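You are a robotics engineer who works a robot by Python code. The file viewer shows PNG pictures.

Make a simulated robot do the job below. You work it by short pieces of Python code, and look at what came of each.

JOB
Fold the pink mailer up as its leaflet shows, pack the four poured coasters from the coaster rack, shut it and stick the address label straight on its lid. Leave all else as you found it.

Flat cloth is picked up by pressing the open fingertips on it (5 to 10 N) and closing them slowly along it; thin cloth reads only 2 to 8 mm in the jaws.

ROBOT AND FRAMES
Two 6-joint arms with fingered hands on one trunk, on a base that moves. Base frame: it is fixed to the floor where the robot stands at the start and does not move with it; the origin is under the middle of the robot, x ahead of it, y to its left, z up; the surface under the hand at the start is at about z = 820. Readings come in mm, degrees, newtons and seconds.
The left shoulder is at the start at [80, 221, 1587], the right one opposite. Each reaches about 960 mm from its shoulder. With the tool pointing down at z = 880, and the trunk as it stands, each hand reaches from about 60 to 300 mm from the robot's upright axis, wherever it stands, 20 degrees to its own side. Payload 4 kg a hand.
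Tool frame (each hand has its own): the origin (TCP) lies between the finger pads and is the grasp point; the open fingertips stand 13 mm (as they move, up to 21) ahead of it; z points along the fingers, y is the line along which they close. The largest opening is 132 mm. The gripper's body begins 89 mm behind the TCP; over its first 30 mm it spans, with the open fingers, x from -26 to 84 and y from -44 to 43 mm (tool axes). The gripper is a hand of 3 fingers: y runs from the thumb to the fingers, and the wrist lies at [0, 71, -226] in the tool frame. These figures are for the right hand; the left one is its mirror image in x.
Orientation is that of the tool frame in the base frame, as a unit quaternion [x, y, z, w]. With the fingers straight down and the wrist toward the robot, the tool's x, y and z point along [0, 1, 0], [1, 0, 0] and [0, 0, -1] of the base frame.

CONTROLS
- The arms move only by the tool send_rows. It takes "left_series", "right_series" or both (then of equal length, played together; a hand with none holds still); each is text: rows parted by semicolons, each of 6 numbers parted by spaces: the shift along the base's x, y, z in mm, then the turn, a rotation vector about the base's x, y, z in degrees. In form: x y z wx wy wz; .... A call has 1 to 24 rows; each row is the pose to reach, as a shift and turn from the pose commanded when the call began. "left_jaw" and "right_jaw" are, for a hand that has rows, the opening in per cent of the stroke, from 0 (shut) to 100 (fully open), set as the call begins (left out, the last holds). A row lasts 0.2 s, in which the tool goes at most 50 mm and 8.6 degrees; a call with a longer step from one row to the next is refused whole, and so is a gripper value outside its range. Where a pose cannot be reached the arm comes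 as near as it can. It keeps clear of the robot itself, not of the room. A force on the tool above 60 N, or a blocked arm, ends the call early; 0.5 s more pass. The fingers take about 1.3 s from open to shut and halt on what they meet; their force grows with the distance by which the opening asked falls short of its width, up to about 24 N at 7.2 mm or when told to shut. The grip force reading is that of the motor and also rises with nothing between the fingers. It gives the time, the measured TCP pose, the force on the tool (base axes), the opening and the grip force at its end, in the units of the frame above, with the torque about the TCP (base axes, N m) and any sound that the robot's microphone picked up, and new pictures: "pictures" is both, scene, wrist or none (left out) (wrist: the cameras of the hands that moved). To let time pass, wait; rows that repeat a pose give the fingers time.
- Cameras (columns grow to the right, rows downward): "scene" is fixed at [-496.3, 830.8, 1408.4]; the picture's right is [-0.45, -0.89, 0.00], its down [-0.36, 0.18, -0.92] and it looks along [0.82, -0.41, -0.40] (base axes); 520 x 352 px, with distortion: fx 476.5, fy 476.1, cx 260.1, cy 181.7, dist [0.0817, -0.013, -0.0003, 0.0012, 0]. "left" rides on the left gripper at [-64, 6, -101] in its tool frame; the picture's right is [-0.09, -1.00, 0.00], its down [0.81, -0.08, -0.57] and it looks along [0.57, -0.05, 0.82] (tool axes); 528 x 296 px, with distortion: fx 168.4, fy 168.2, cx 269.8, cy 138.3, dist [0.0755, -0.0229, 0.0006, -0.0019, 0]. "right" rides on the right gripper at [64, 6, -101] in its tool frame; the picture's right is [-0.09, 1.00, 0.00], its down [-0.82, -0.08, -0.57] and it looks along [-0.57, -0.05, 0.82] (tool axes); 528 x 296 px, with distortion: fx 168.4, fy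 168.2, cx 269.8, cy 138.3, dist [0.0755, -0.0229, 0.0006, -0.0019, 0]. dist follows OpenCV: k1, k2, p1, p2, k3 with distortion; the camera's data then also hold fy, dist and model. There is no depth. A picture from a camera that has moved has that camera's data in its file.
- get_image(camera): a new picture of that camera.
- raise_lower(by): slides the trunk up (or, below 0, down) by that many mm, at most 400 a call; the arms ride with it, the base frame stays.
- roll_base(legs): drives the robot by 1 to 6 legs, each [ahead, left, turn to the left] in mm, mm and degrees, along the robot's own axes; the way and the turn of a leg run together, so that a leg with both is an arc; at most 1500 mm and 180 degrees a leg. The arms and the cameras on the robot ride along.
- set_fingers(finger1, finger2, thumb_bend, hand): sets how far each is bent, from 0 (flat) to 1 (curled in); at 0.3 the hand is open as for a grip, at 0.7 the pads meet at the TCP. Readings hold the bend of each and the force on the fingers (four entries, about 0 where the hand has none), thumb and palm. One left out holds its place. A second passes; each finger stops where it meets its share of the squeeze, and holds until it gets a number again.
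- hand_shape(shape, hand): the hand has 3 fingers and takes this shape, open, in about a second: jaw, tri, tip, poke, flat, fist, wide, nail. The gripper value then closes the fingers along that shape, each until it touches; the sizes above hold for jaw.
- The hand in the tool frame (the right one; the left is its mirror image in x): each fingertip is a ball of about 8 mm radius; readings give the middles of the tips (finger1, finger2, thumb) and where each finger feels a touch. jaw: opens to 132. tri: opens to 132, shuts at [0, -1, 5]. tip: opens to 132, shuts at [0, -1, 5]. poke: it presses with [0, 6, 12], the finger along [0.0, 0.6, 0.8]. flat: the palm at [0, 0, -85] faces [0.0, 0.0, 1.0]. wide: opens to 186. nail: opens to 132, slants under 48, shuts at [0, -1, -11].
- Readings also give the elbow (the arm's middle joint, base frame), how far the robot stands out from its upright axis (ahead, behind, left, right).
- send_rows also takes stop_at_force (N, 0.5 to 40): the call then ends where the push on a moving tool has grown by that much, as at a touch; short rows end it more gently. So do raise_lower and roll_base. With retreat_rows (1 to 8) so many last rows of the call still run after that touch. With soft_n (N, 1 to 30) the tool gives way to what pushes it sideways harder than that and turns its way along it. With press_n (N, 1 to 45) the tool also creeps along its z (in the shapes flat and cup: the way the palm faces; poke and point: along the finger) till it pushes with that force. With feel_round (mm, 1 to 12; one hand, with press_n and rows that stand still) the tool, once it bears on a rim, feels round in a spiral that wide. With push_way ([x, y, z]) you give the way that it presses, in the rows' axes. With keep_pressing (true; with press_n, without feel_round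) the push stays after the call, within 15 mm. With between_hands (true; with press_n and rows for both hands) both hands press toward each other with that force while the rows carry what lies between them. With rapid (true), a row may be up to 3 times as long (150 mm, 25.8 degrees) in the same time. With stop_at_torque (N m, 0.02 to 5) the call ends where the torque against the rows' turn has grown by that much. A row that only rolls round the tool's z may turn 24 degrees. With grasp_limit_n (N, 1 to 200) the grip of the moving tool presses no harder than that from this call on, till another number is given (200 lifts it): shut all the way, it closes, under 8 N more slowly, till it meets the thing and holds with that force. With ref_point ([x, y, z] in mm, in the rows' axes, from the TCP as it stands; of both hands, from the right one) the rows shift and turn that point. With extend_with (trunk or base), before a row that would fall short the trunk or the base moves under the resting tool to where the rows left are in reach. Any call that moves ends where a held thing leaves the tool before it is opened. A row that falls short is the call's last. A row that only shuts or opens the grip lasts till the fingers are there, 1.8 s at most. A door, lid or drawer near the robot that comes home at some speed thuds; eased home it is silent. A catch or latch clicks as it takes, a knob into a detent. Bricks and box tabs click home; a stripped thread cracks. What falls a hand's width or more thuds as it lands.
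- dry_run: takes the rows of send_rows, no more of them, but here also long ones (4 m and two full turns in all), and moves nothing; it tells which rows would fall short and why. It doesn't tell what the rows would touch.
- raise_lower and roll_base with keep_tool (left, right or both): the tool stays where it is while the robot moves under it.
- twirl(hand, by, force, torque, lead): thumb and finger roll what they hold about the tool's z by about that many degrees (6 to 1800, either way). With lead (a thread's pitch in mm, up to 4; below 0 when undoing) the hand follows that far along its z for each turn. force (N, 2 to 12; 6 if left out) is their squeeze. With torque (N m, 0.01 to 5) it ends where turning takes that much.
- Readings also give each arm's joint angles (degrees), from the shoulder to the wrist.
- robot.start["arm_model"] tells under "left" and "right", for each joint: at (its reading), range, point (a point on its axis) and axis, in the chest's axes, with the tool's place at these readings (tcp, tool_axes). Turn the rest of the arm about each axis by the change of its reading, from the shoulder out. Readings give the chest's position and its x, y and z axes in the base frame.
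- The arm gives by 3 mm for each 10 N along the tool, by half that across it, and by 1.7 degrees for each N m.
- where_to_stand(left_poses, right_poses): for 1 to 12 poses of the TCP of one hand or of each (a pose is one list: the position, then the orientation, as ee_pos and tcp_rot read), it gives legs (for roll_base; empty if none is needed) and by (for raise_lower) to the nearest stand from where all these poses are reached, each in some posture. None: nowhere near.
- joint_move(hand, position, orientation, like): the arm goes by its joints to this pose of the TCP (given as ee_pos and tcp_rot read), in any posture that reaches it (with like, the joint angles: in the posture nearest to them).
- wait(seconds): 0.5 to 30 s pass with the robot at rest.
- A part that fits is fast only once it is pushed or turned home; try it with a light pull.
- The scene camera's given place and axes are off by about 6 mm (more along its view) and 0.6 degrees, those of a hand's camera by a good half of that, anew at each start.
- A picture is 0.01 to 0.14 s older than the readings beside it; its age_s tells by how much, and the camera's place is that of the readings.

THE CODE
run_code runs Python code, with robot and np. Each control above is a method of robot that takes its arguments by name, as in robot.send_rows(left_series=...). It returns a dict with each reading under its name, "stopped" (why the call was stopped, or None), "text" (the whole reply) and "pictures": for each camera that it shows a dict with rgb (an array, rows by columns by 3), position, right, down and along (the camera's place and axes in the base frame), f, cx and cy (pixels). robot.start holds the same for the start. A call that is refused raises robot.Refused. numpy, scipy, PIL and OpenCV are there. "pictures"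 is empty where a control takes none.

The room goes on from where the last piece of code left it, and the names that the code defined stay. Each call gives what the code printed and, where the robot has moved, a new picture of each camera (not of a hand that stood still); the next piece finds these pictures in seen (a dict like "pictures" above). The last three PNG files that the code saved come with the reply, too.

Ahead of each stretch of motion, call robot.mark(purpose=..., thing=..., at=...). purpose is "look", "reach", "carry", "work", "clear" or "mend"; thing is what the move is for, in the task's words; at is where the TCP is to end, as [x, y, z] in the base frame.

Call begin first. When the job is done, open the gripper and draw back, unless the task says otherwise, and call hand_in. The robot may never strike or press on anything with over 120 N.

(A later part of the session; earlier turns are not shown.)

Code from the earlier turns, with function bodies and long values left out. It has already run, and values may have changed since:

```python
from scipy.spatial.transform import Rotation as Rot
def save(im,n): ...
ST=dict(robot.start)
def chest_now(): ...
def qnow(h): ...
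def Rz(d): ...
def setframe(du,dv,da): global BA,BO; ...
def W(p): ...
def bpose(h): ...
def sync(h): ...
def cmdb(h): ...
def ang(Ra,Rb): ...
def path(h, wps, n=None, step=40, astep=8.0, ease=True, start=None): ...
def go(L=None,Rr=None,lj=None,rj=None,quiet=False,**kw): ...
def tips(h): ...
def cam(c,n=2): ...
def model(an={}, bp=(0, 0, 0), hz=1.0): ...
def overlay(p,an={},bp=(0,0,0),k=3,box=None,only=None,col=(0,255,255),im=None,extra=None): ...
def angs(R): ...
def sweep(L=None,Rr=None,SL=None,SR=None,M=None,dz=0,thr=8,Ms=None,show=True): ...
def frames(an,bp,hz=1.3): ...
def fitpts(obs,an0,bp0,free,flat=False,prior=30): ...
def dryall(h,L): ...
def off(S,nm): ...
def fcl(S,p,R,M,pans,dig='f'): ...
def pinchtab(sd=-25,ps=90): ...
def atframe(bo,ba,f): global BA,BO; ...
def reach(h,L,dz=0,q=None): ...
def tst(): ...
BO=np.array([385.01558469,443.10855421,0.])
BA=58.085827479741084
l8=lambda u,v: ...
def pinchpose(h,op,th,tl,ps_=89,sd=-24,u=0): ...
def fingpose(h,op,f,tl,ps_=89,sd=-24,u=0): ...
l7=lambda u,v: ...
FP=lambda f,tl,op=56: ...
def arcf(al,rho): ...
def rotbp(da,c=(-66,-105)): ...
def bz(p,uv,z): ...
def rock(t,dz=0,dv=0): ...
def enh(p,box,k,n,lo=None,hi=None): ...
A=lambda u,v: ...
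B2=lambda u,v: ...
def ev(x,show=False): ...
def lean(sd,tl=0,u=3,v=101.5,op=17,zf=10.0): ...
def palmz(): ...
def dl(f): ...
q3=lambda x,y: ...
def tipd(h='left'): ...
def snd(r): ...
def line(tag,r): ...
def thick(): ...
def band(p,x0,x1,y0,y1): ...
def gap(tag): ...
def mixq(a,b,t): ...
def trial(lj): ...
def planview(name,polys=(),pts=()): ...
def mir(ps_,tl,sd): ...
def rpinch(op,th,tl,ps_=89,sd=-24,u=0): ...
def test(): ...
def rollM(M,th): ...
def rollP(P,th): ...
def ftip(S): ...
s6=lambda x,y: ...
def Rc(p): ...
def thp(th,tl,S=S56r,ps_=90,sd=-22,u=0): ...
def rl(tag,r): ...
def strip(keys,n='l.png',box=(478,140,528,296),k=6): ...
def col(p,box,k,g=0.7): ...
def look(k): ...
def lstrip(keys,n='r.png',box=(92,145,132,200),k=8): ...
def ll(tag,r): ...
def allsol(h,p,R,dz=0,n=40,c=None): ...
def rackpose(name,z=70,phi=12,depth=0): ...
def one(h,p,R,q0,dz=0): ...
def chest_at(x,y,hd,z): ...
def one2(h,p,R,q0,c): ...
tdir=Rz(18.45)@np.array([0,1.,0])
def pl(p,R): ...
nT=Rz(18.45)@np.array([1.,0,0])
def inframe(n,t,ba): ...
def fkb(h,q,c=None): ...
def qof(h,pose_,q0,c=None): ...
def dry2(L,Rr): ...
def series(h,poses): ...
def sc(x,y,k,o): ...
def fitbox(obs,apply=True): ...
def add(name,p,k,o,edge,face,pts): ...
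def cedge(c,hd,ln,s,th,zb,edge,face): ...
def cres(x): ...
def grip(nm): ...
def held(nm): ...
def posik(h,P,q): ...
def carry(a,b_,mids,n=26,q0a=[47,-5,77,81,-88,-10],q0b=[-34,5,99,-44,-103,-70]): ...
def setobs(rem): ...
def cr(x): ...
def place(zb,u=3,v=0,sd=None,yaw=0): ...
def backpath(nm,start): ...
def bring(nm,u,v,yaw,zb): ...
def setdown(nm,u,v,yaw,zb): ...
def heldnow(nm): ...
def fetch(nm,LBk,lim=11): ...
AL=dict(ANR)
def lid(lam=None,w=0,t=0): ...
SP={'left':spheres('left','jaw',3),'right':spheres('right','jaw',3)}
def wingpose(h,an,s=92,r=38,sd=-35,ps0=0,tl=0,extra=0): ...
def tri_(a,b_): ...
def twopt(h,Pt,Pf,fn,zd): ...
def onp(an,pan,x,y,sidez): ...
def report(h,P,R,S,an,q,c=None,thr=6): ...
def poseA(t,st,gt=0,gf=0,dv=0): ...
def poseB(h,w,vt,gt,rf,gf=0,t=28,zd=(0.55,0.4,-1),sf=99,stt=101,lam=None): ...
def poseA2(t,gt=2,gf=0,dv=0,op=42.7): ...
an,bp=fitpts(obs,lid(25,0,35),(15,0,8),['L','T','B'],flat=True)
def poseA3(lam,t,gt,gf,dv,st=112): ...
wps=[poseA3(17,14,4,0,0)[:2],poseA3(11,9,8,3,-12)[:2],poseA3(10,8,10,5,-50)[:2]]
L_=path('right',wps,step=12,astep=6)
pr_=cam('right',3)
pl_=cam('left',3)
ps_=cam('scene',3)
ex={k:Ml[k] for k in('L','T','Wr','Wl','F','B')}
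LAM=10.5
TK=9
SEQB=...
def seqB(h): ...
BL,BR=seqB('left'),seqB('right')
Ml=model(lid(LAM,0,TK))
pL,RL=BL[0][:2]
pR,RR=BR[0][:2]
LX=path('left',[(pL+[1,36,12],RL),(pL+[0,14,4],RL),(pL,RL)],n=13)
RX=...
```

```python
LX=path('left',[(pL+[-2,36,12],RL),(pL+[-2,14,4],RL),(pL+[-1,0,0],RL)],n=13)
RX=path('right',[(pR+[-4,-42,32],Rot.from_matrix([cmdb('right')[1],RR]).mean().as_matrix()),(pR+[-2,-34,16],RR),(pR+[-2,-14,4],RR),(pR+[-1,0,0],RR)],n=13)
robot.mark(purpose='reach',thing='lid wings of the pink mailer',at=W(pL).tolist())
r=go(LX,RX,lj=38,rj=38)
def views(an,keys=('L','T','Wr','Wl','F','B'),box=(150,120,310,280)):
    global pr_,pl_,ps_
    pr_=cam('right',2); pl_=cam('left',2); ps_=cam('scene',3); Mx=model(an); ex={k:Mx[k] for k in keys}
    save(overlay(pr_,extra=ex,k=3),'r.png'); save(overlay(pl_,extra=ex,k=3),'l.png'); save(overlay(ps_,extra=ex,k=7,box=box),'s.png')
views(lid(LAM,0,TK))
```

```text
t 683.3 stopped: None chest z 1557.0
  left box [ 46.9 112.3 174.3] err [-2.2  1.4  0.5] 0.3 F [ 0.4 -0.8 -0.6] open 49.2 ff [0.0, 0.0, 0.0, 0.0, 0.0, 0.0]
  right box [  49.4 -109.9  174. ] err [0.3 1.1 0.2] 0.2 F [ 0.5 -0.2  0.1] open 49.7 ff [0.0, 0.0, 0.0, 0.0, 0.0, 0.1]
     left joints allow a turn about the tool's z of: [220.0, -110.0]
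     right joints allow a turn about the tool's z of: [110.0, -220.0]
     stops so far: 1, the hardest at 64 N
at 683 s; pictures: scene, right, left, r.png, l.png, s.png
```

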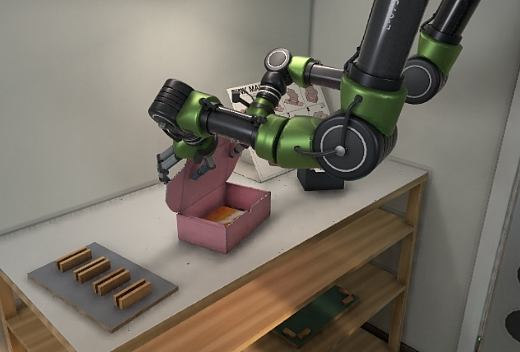

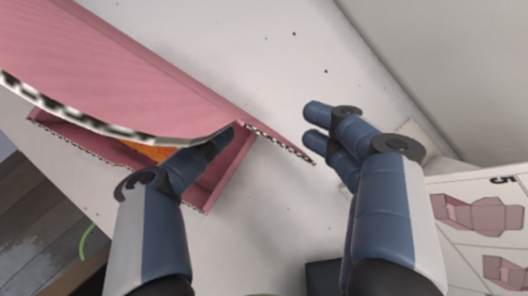

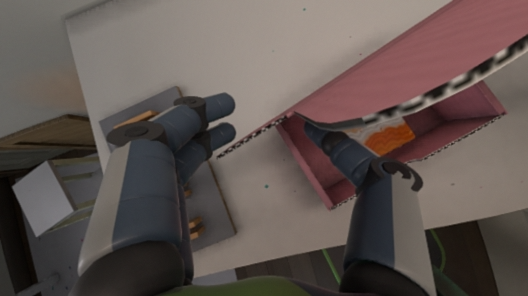

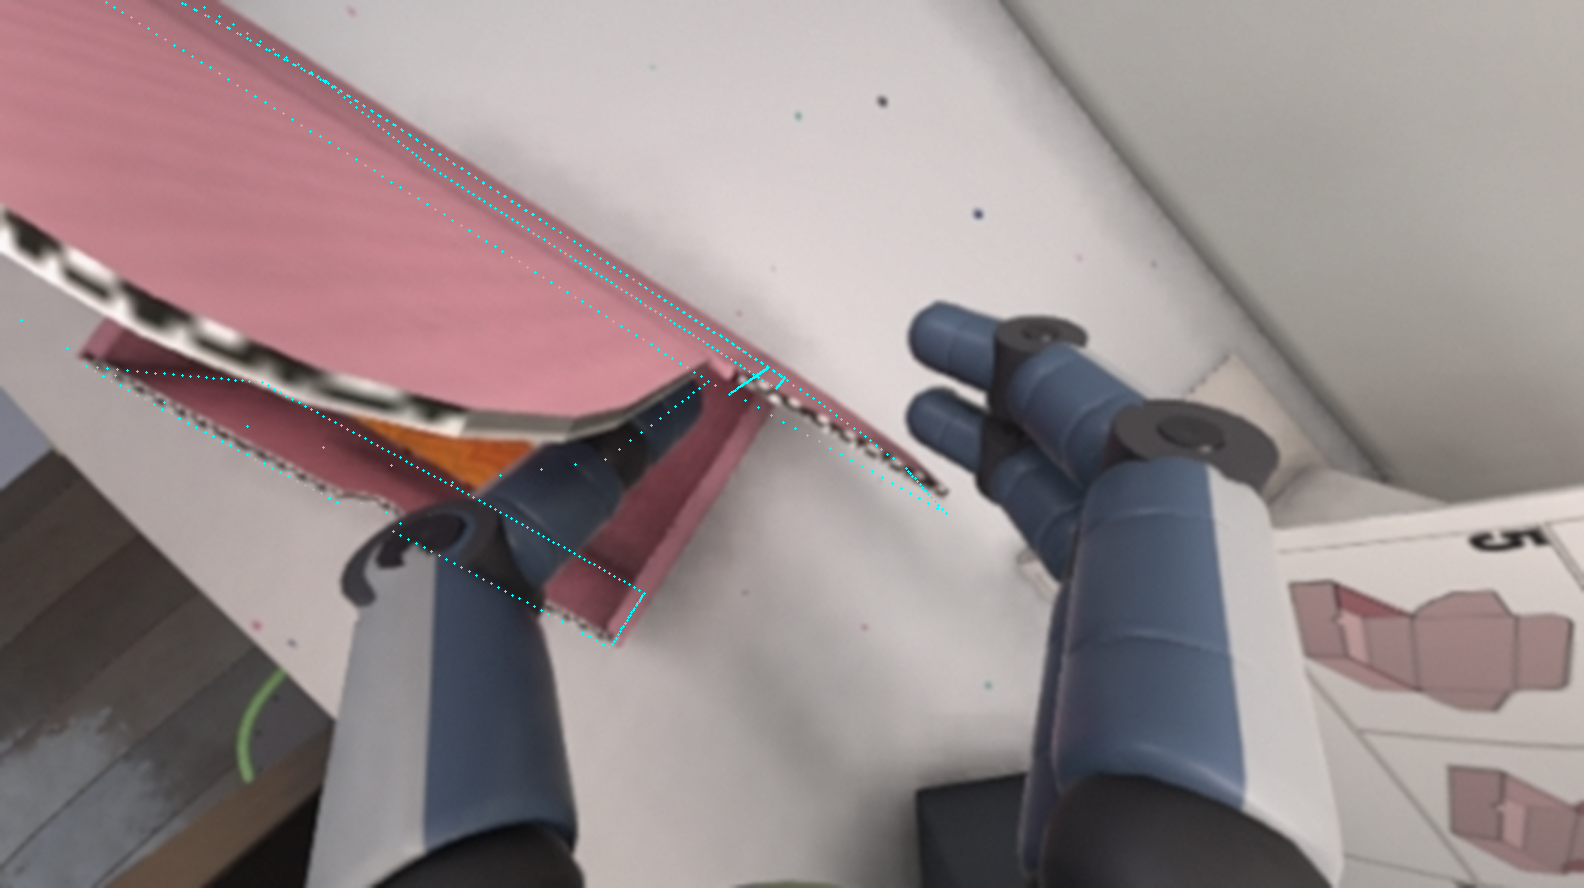

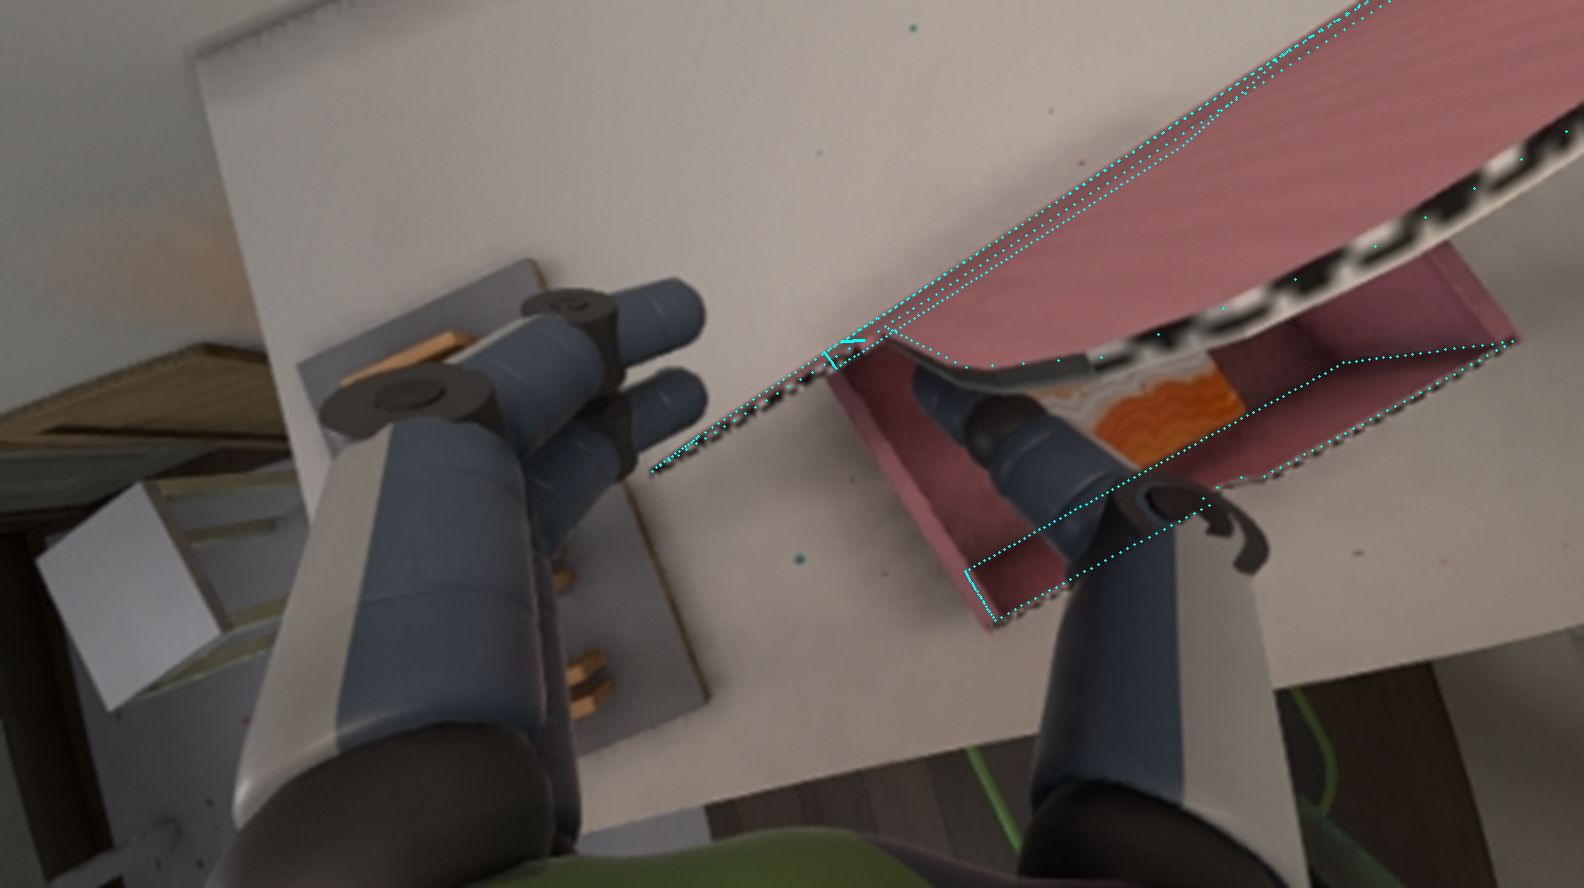

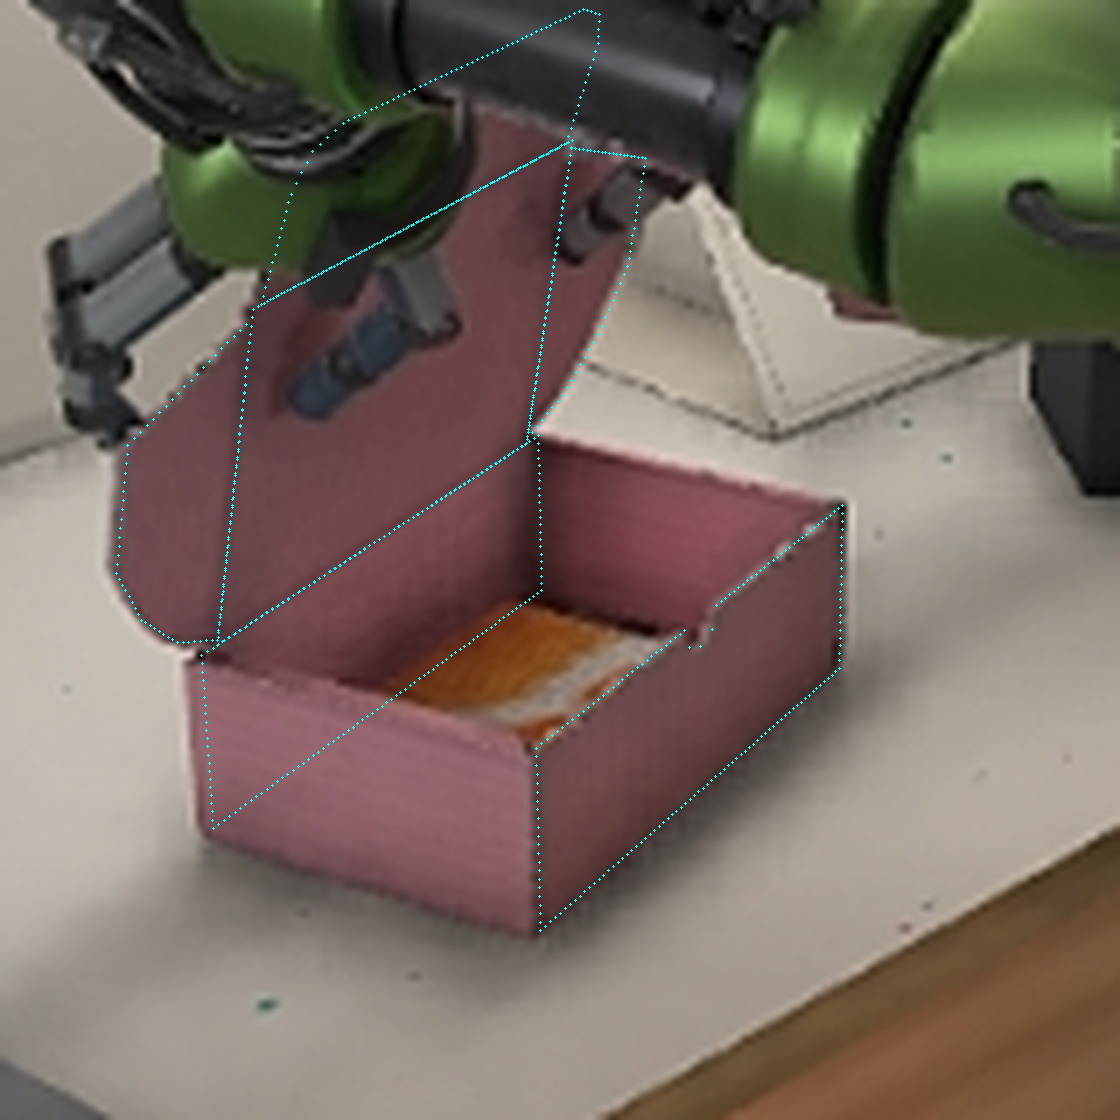

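```python
def both(tag,r): print(tag,'op',ST['left_opening'],ST['right_opening'],'L',[ST['left_finger forces'][i] for i in(0,1,4)],np.round(Rz(BA).T@ST['left_force'],1),'R',[ST['right_finger forces'][i] for i in(0,1,4)],np.round(Rz(BA).T@ST['right_force'],1),r['stopped'],snd(r))
robot.mark(purpose='work',thing='lid wings of the pink mailer',at=W(wingpose('left',lid(LAM,93,TK),s=97,r=38,sd=-20)[0]).tolist())
for ids,n in(([1,2],5),([3],3),([4],3)):
    op=BL[ids[-1]][2]
    r=go(path('left',[BL[i][:2] for i in ids],n=n),path('right',[BR[i][:2] for i in ids],n=n),lj=round(op/1.32,1),rj=round(op/1.32,1),quiet=True); both(ids,r)
    if r['stopped'] or max(ST['left_finger forces']+ST['right_finger forces'])>8: break
views(BL[ids[-1]][4])
```

```text
[1, 2] op 42.1 43.0 L [0.0, 2.3, 2.1] [ 0.6 -0.3  1. ] R [0.0, 2.4, 2.8] [-0.3  0.7 -1.2] None []
[3] op 30.5 26.8 L [0.0, 2.6, 1.8] [1.1 2.2 0.1] R [0.1, 2.5, 1.5] [-0.5 -3.3  0.3] None []
[4] op 35.1 36.0 L [0.0, 1.8, 1.3] [1.3 2.4 0.1] R [0.0, 2.0, 2.3] [-0.2 -1.7 -0.6] None []
at 687 s; pictures: scene, right, left, r.png, l.png, s.png
```

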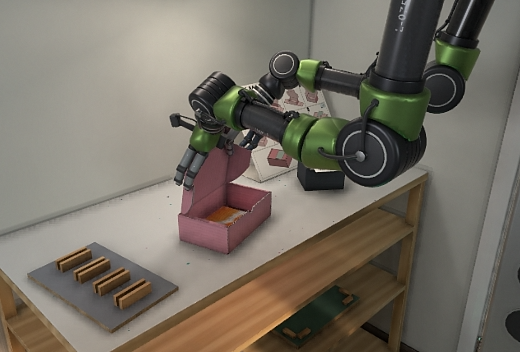

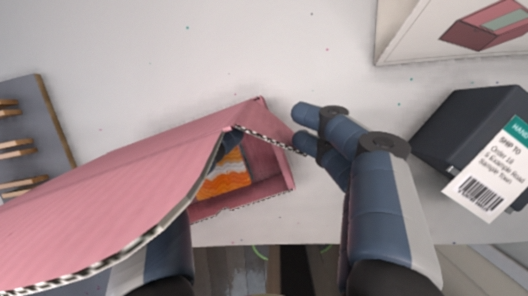

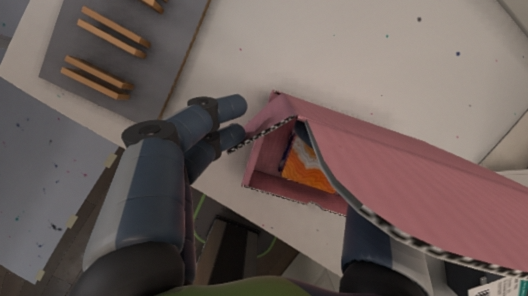

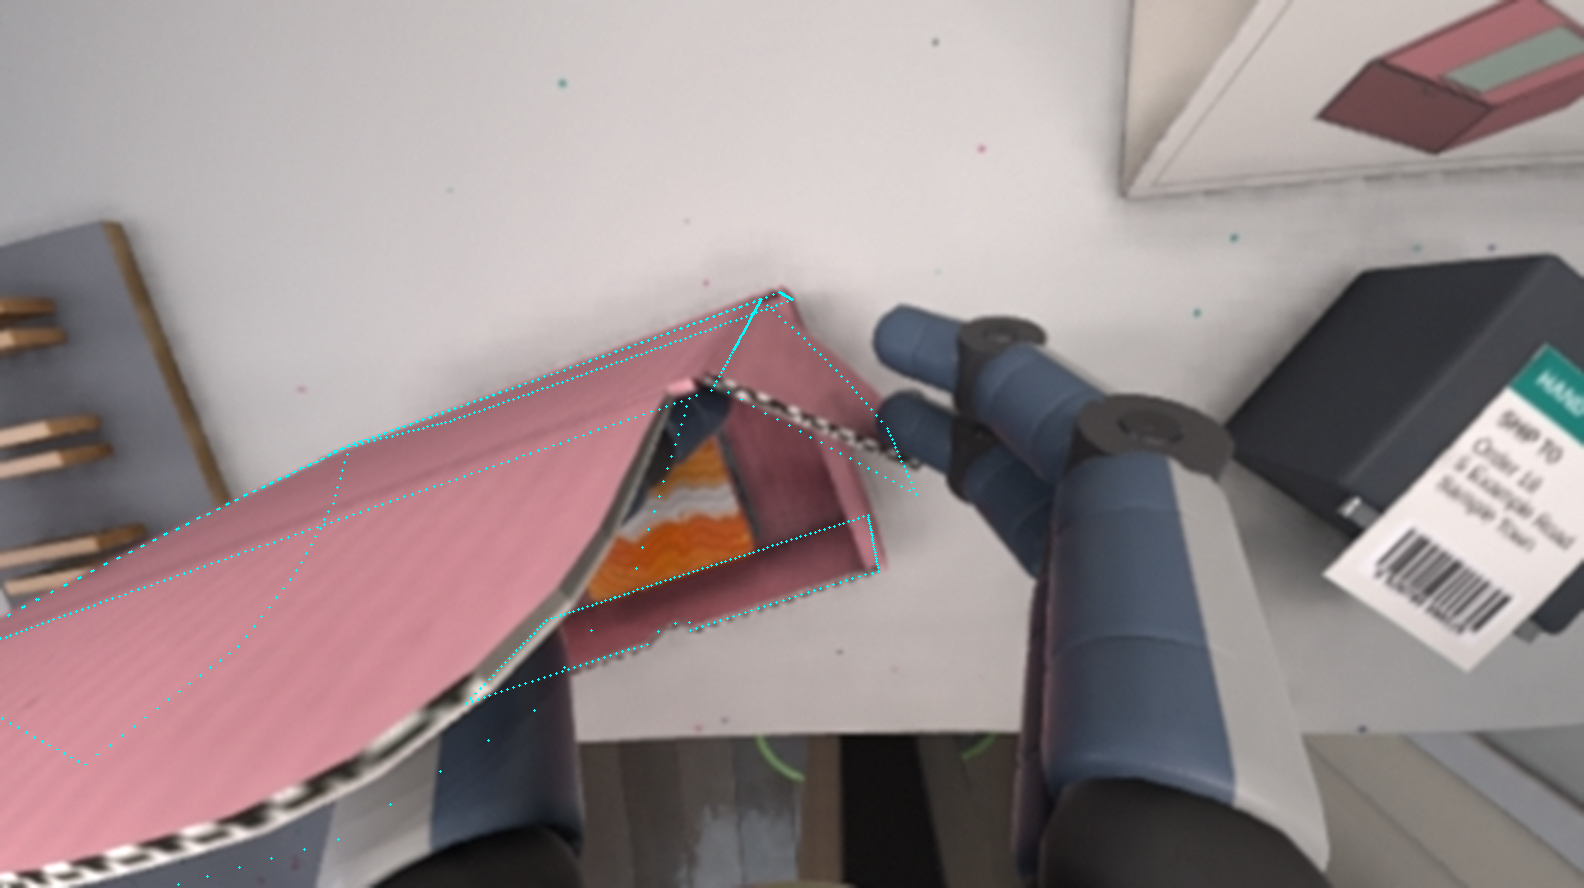

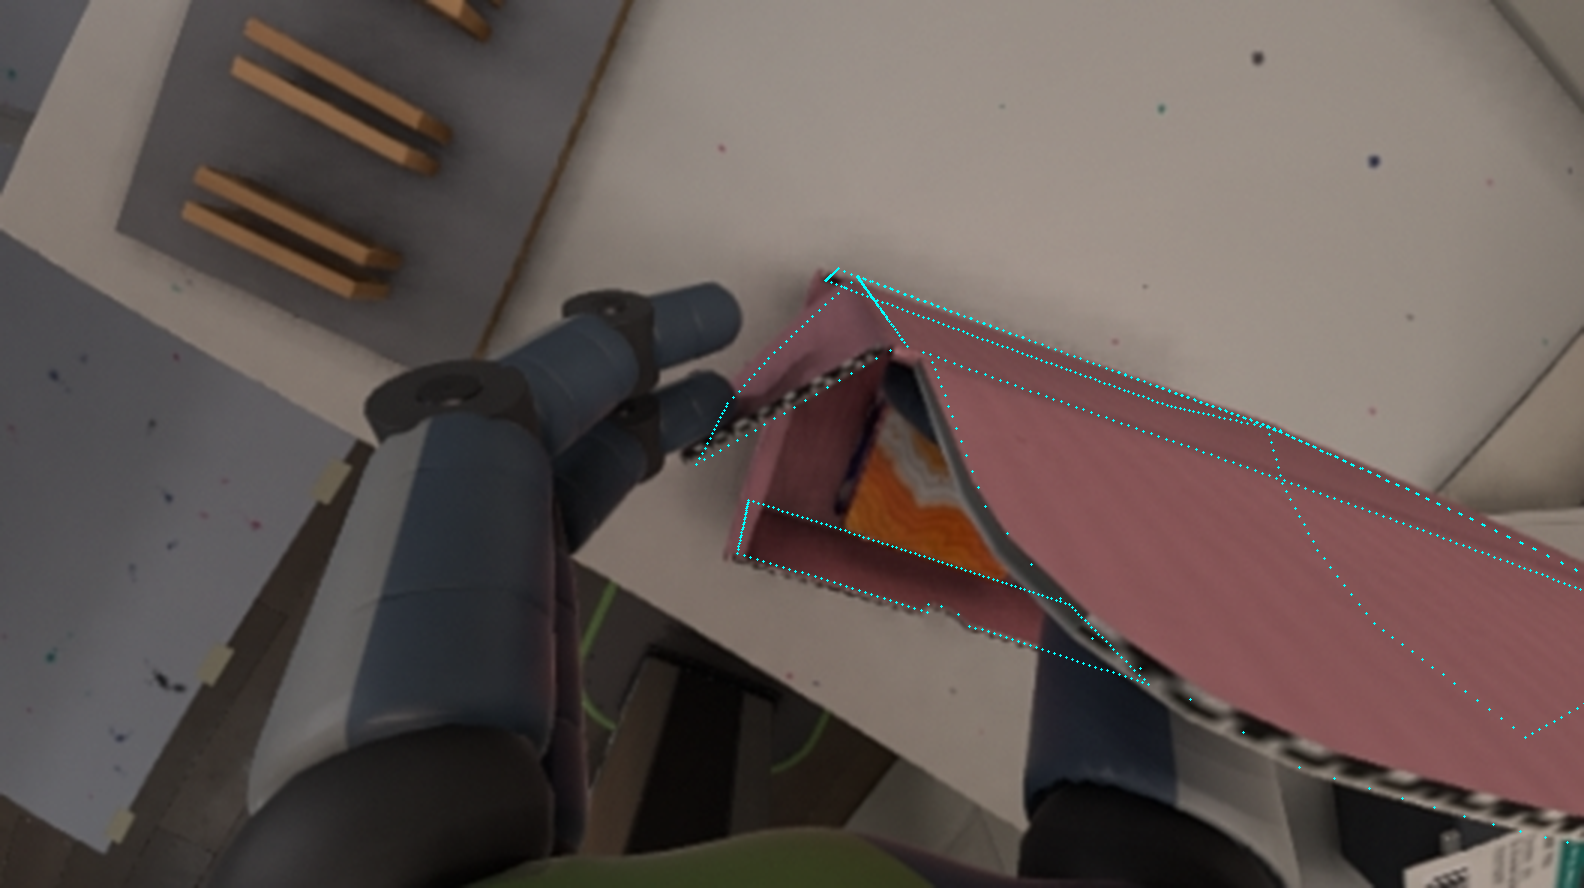

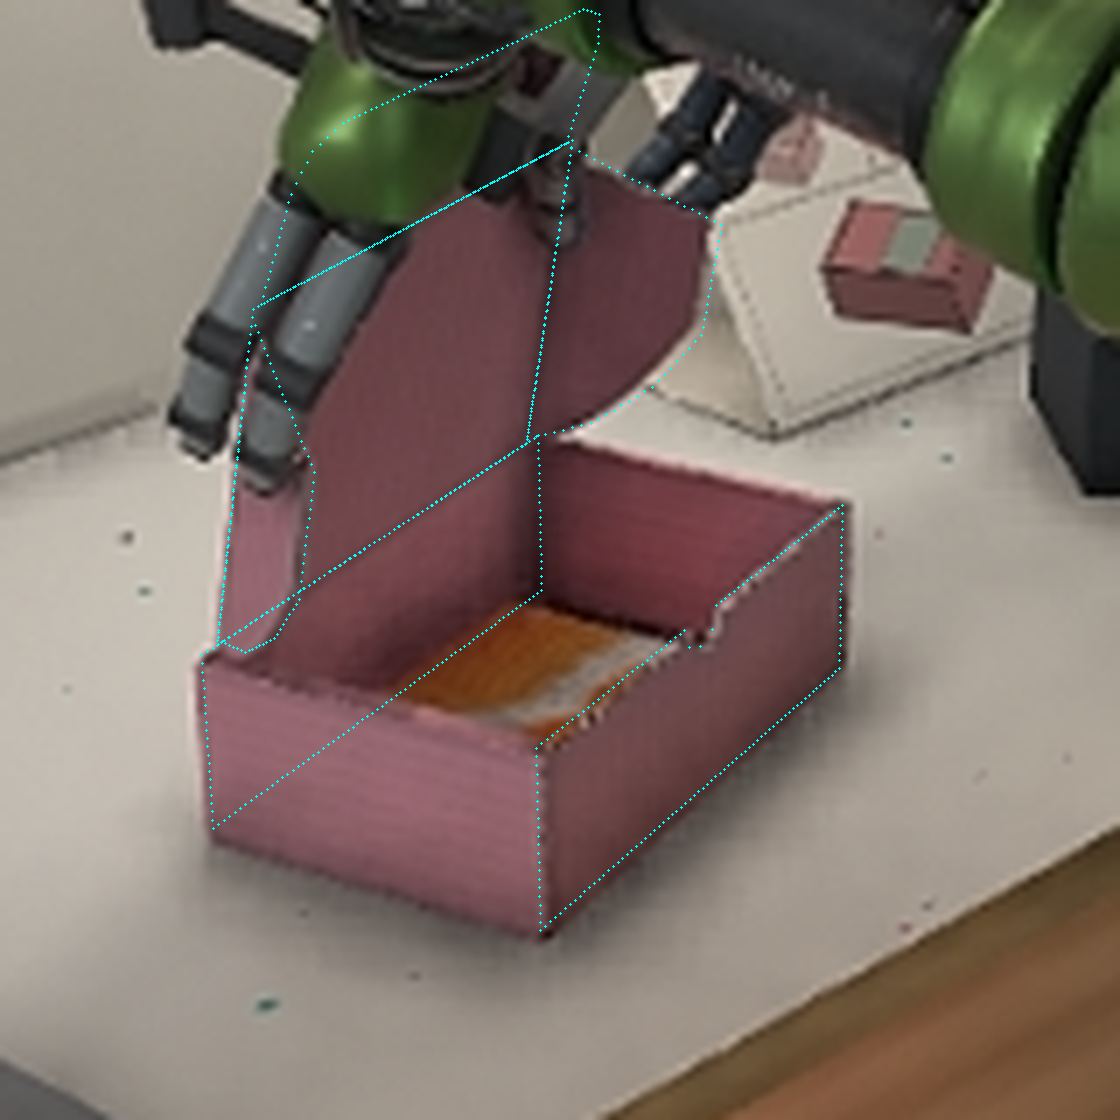

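```python
an=lid(LAM,94,TK); wl=wingpose('left',an,s=97,r=38,sd=-20); wr=wingpose('right',an,s=97,r=38,sd=-20)
r=go(path('left',[BL[5][:2]],n=3),path('right',[BR[5][:2]],n=3),lj=16,rj=16,quiet=True); both(76,r)
if not r['stopped'] and max(ST['left_finger forces']+ST['right_finger forces'])<8:
    r=go(path('left',[wl],n=4),path('right',[wr],n=4),lj=0,rj=0,grasp_limit_n=12,quiet=True); both(94,r)
print(ST['left_touch'],ST['right_touch'])
views(an)
```

```text
76 op 21.4 15.3 L [0.0, 1.4, 0.1] [-0.4  1.6  0.4] R [0.0, 1.8, 0.0] [-0.1 -2.2 -0.3] stopped in row 3 (left hand): the held thing left the tool; the commanded pose is now the measured one []
[None, [14.7, 14.6, 5.9], None] [None, [-16.6, 15.0, 4.7], None]
at 690 s; pictures: scene, right, left, r.png, l.png, s.png
```

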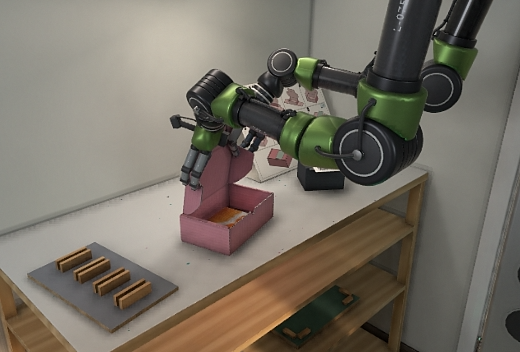

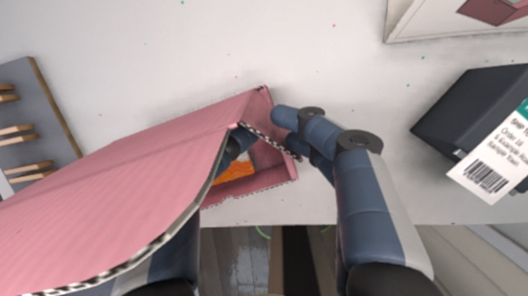

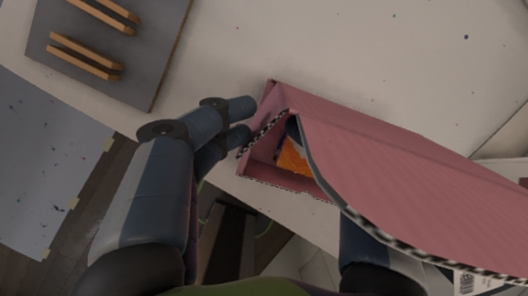

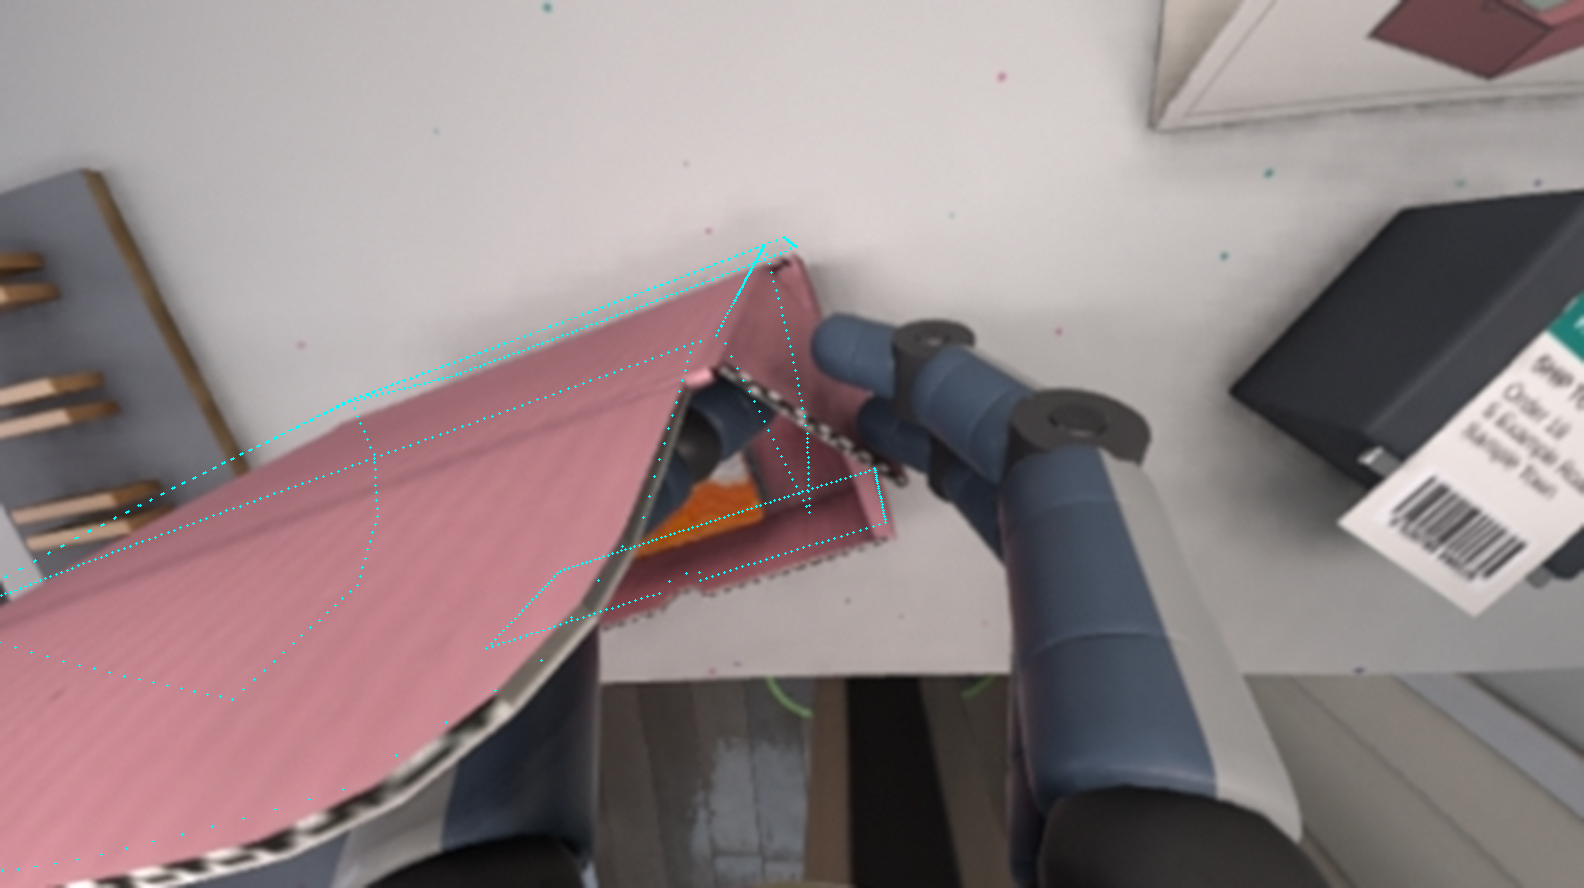

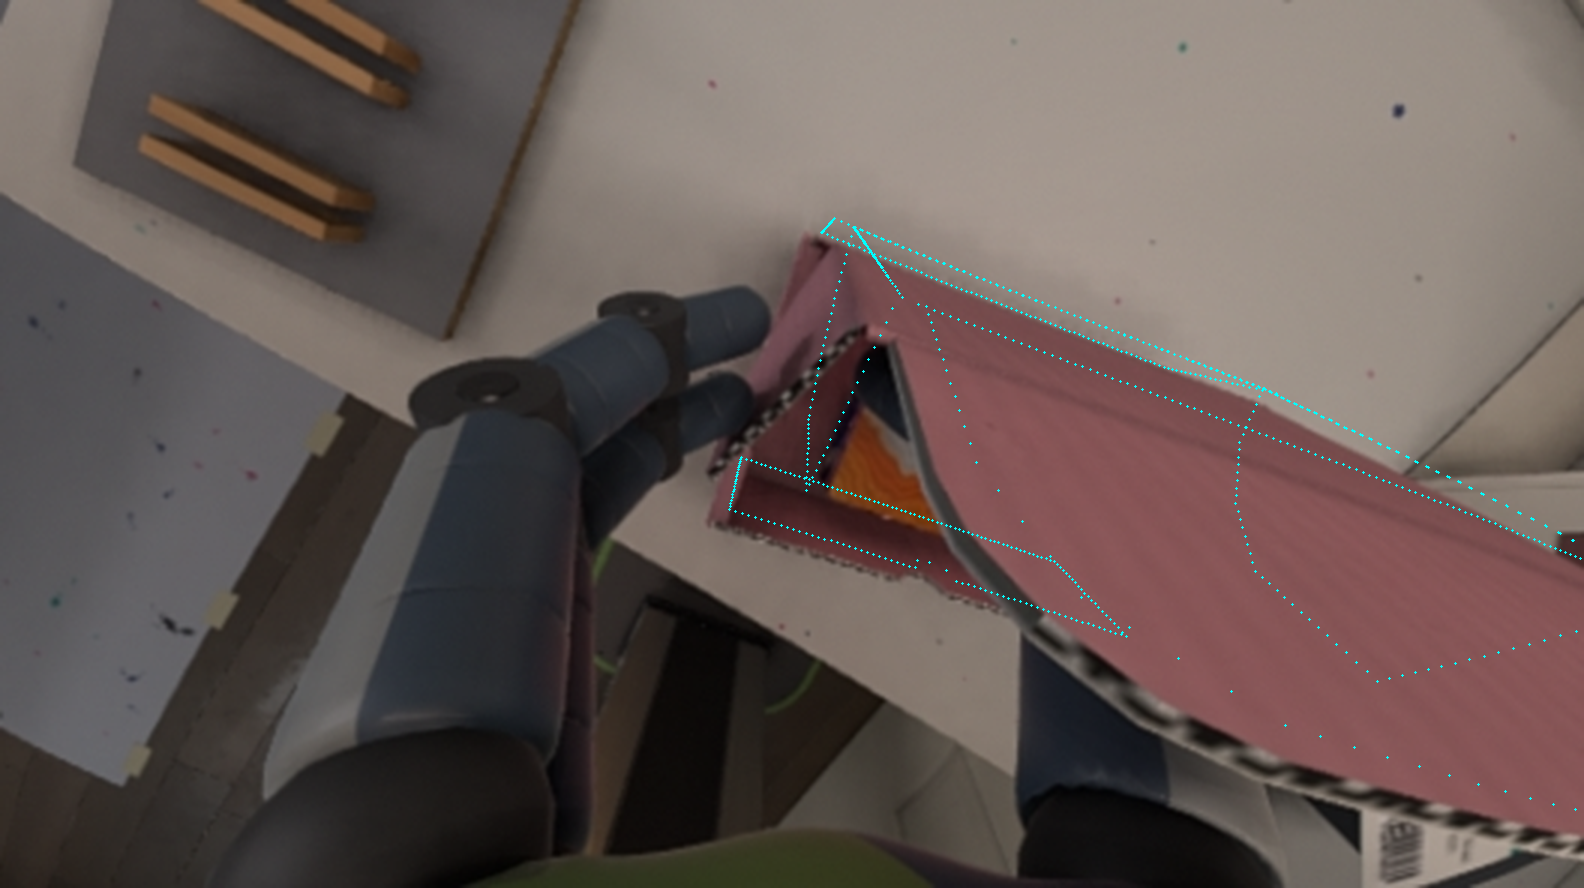

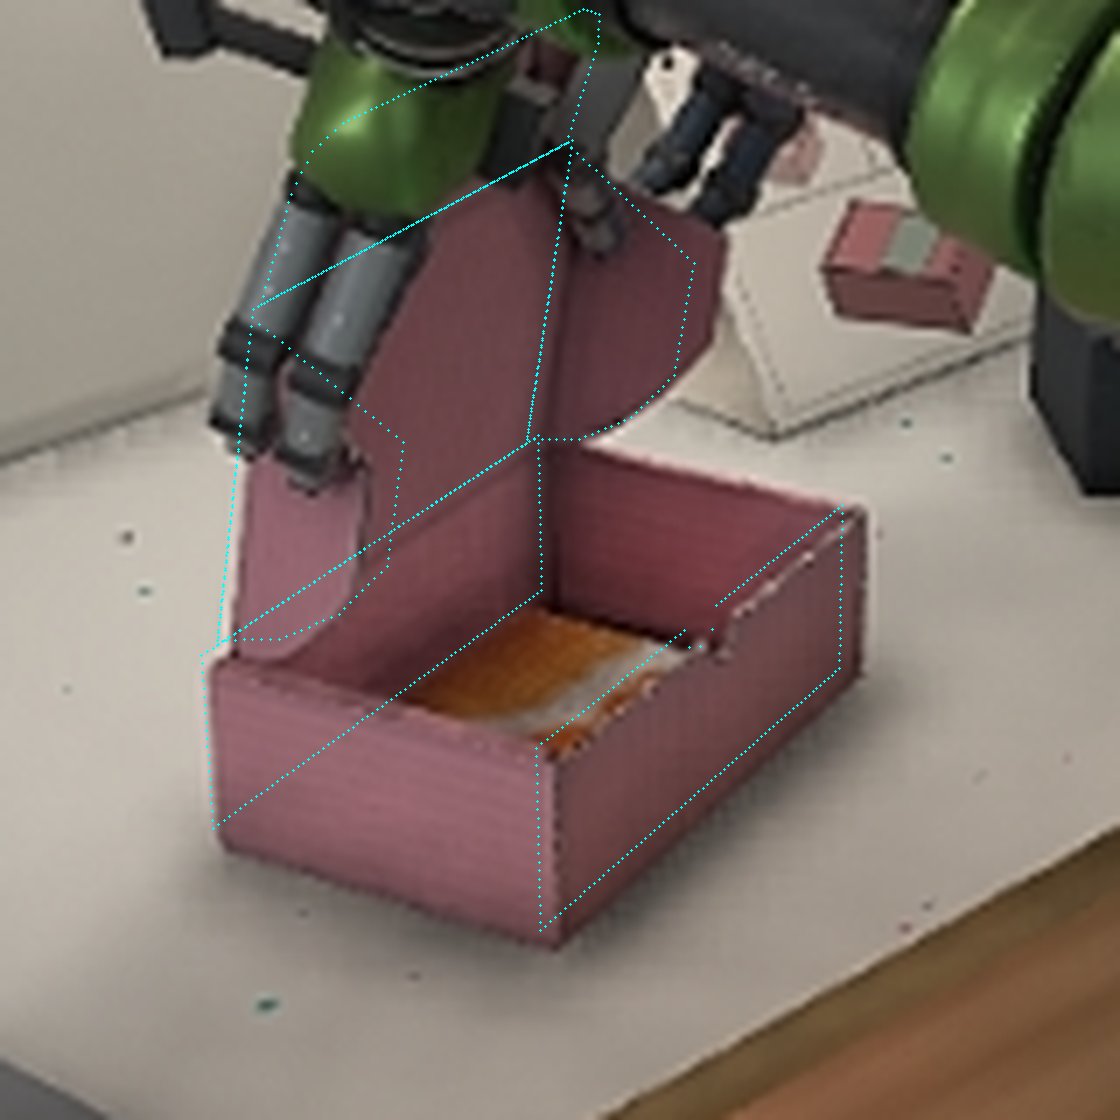

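```python
o7=(150,120)
obs=[(ps_,sc(556,946,7,o7),'base',-66.6,109),(ps_,sc(222,846,7,o7),'base',66.6,109),(ps_,sc(862,674,7,o7),'base',-66.6,-109),(ps_,sc(556,758,7,o7),'F',-134.8,106),
 (pr_,q3(890,538),'F',-134.8,-106),(pr_,q3(712,374),'L',263.2,-96.6),(pr_,q3(905,483),'Wr',237,-156.3),(pr_,q3(770,266),'L',133.7,-96.6),
 (pl_,q3(716,522),'F',-134.8,106),(pl_,q3(872,332),'L',263.2,96.6),(pl_,q3(710,472),'Wl',237,156.3),(pl_,q3(835,245),'L',133.7,96.6)]
an,bp=fitpts(obs,lid(11,65,9),(-8,0,0),['L','Wl','Wr'],flat=True)
setframe(*bp[:3]); sync('left'); sync('right')
Tf=frames(an,(0,0,0)); MF={}
for h,n in(('left','Wl'),('right','Wr')):
    tp=tips(h); MF[h]=(np.linalg.inv(Tf[n])@np.r_[tp[1],1])[:3]; print(h,np.round(tp,1).tolist(),np.round(MF[h]-[133.7,96.6*np.sign(MF[h][1]),1.2],1),angs(bpose(h)[1]))
```

```text
bp [-8.   2.6  0.3] {'F': 90, 'B': 90, 'L': 9.8, 'EFl': 90, 'EBl': 90, 'EFr': 90, 'EBr': 90, 'Sl': 90, 'Il': 180, 'Sr': 90, 'Ir': 180, 'T': 9, 'Wl': 71.6, 'Wr': 64.3} err [0.6 0.6 0.8 0.4 0.9 0.6 1.7 2.1 0.4 0.5 2.5 1.3]
left [[35.5, 121.8, 167.2], [12.9, 118.3, 159.0], [34.3, 81.0, 165.8]] [98.5 42.5 -8.6] [105, -1, -20]
right [[36.7, -118.1, 169.1], [12.8, -121.7, 159.1], [33.1, -91.9, 167.0]] [ 98.6 -44.8  -6.2] [-106, -1, 20]
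at 690 s; pictures: none, as the robot has not moved
```

```python
LAM=10
def wingf(h,an,sd=-20,ps0=0):
    n='Wl' if h=='left' else 'Wr'; P,R=wingpose(h,an,sd=sd,ps0=ps0); m=MF[h].copy(); m[2]=1.2-9.3
    return (frames(an,(0,0,0))[n]@np.r_[m,1])[:3]-R@off(SP[h],'f2tip'),R
an=lid(LAM,95,TK); wl=wingf('left',an,-18); wr=wingf('right',an,-18); print(np.round(wl[0],1),angs(wl[1]),np.round(wr[0],1))
robot.mark(purpose='work',thing='lid wings of the pink mailer',at=W(wl[0]).tolist())
r=go(path('left',[wl],n=4),path('right',[wr],n=4),lj=0,rj=0,grasp_limit_n=12,quiet=True); both(94,r)
print(ST['left_touch'],ST['right_touch'],np.round(tips('left'),1),np.round(tips('right'),1))
views(an)
```

```text
[ 16.1  93.7 168.1] [95, -1, -28] [ 13.8 -93.5 167.8]
94 op 5.8 5.7 L [6.8, 2.5, 3.9] [ 0.3  4.7 -0.2] R [7.8, 3.0, 5.4] [-0.2 -5.7 -0.1] None []
[[-10.8, 6.3, 5.9], [13.2, 10.1, 3.4], [-0.9, 4.0, 1.8]] [[9.7, 2.9, 6.2], [-13.6, 11.7, 4.2], [2.3, 2.5, 2.3]] [[ 30.3 107.6 166.7]
 [  6.6 109.7 157.4]
 [ 17.3  92.5 165.4]] [[  24.2 -104.1  168.1]
 [   1.3 -110.5  158.6]
 [  11.8  -91.1  167.1]]
at 691 s; pictures: scene, right, left, r.png, l.png, s.png
```

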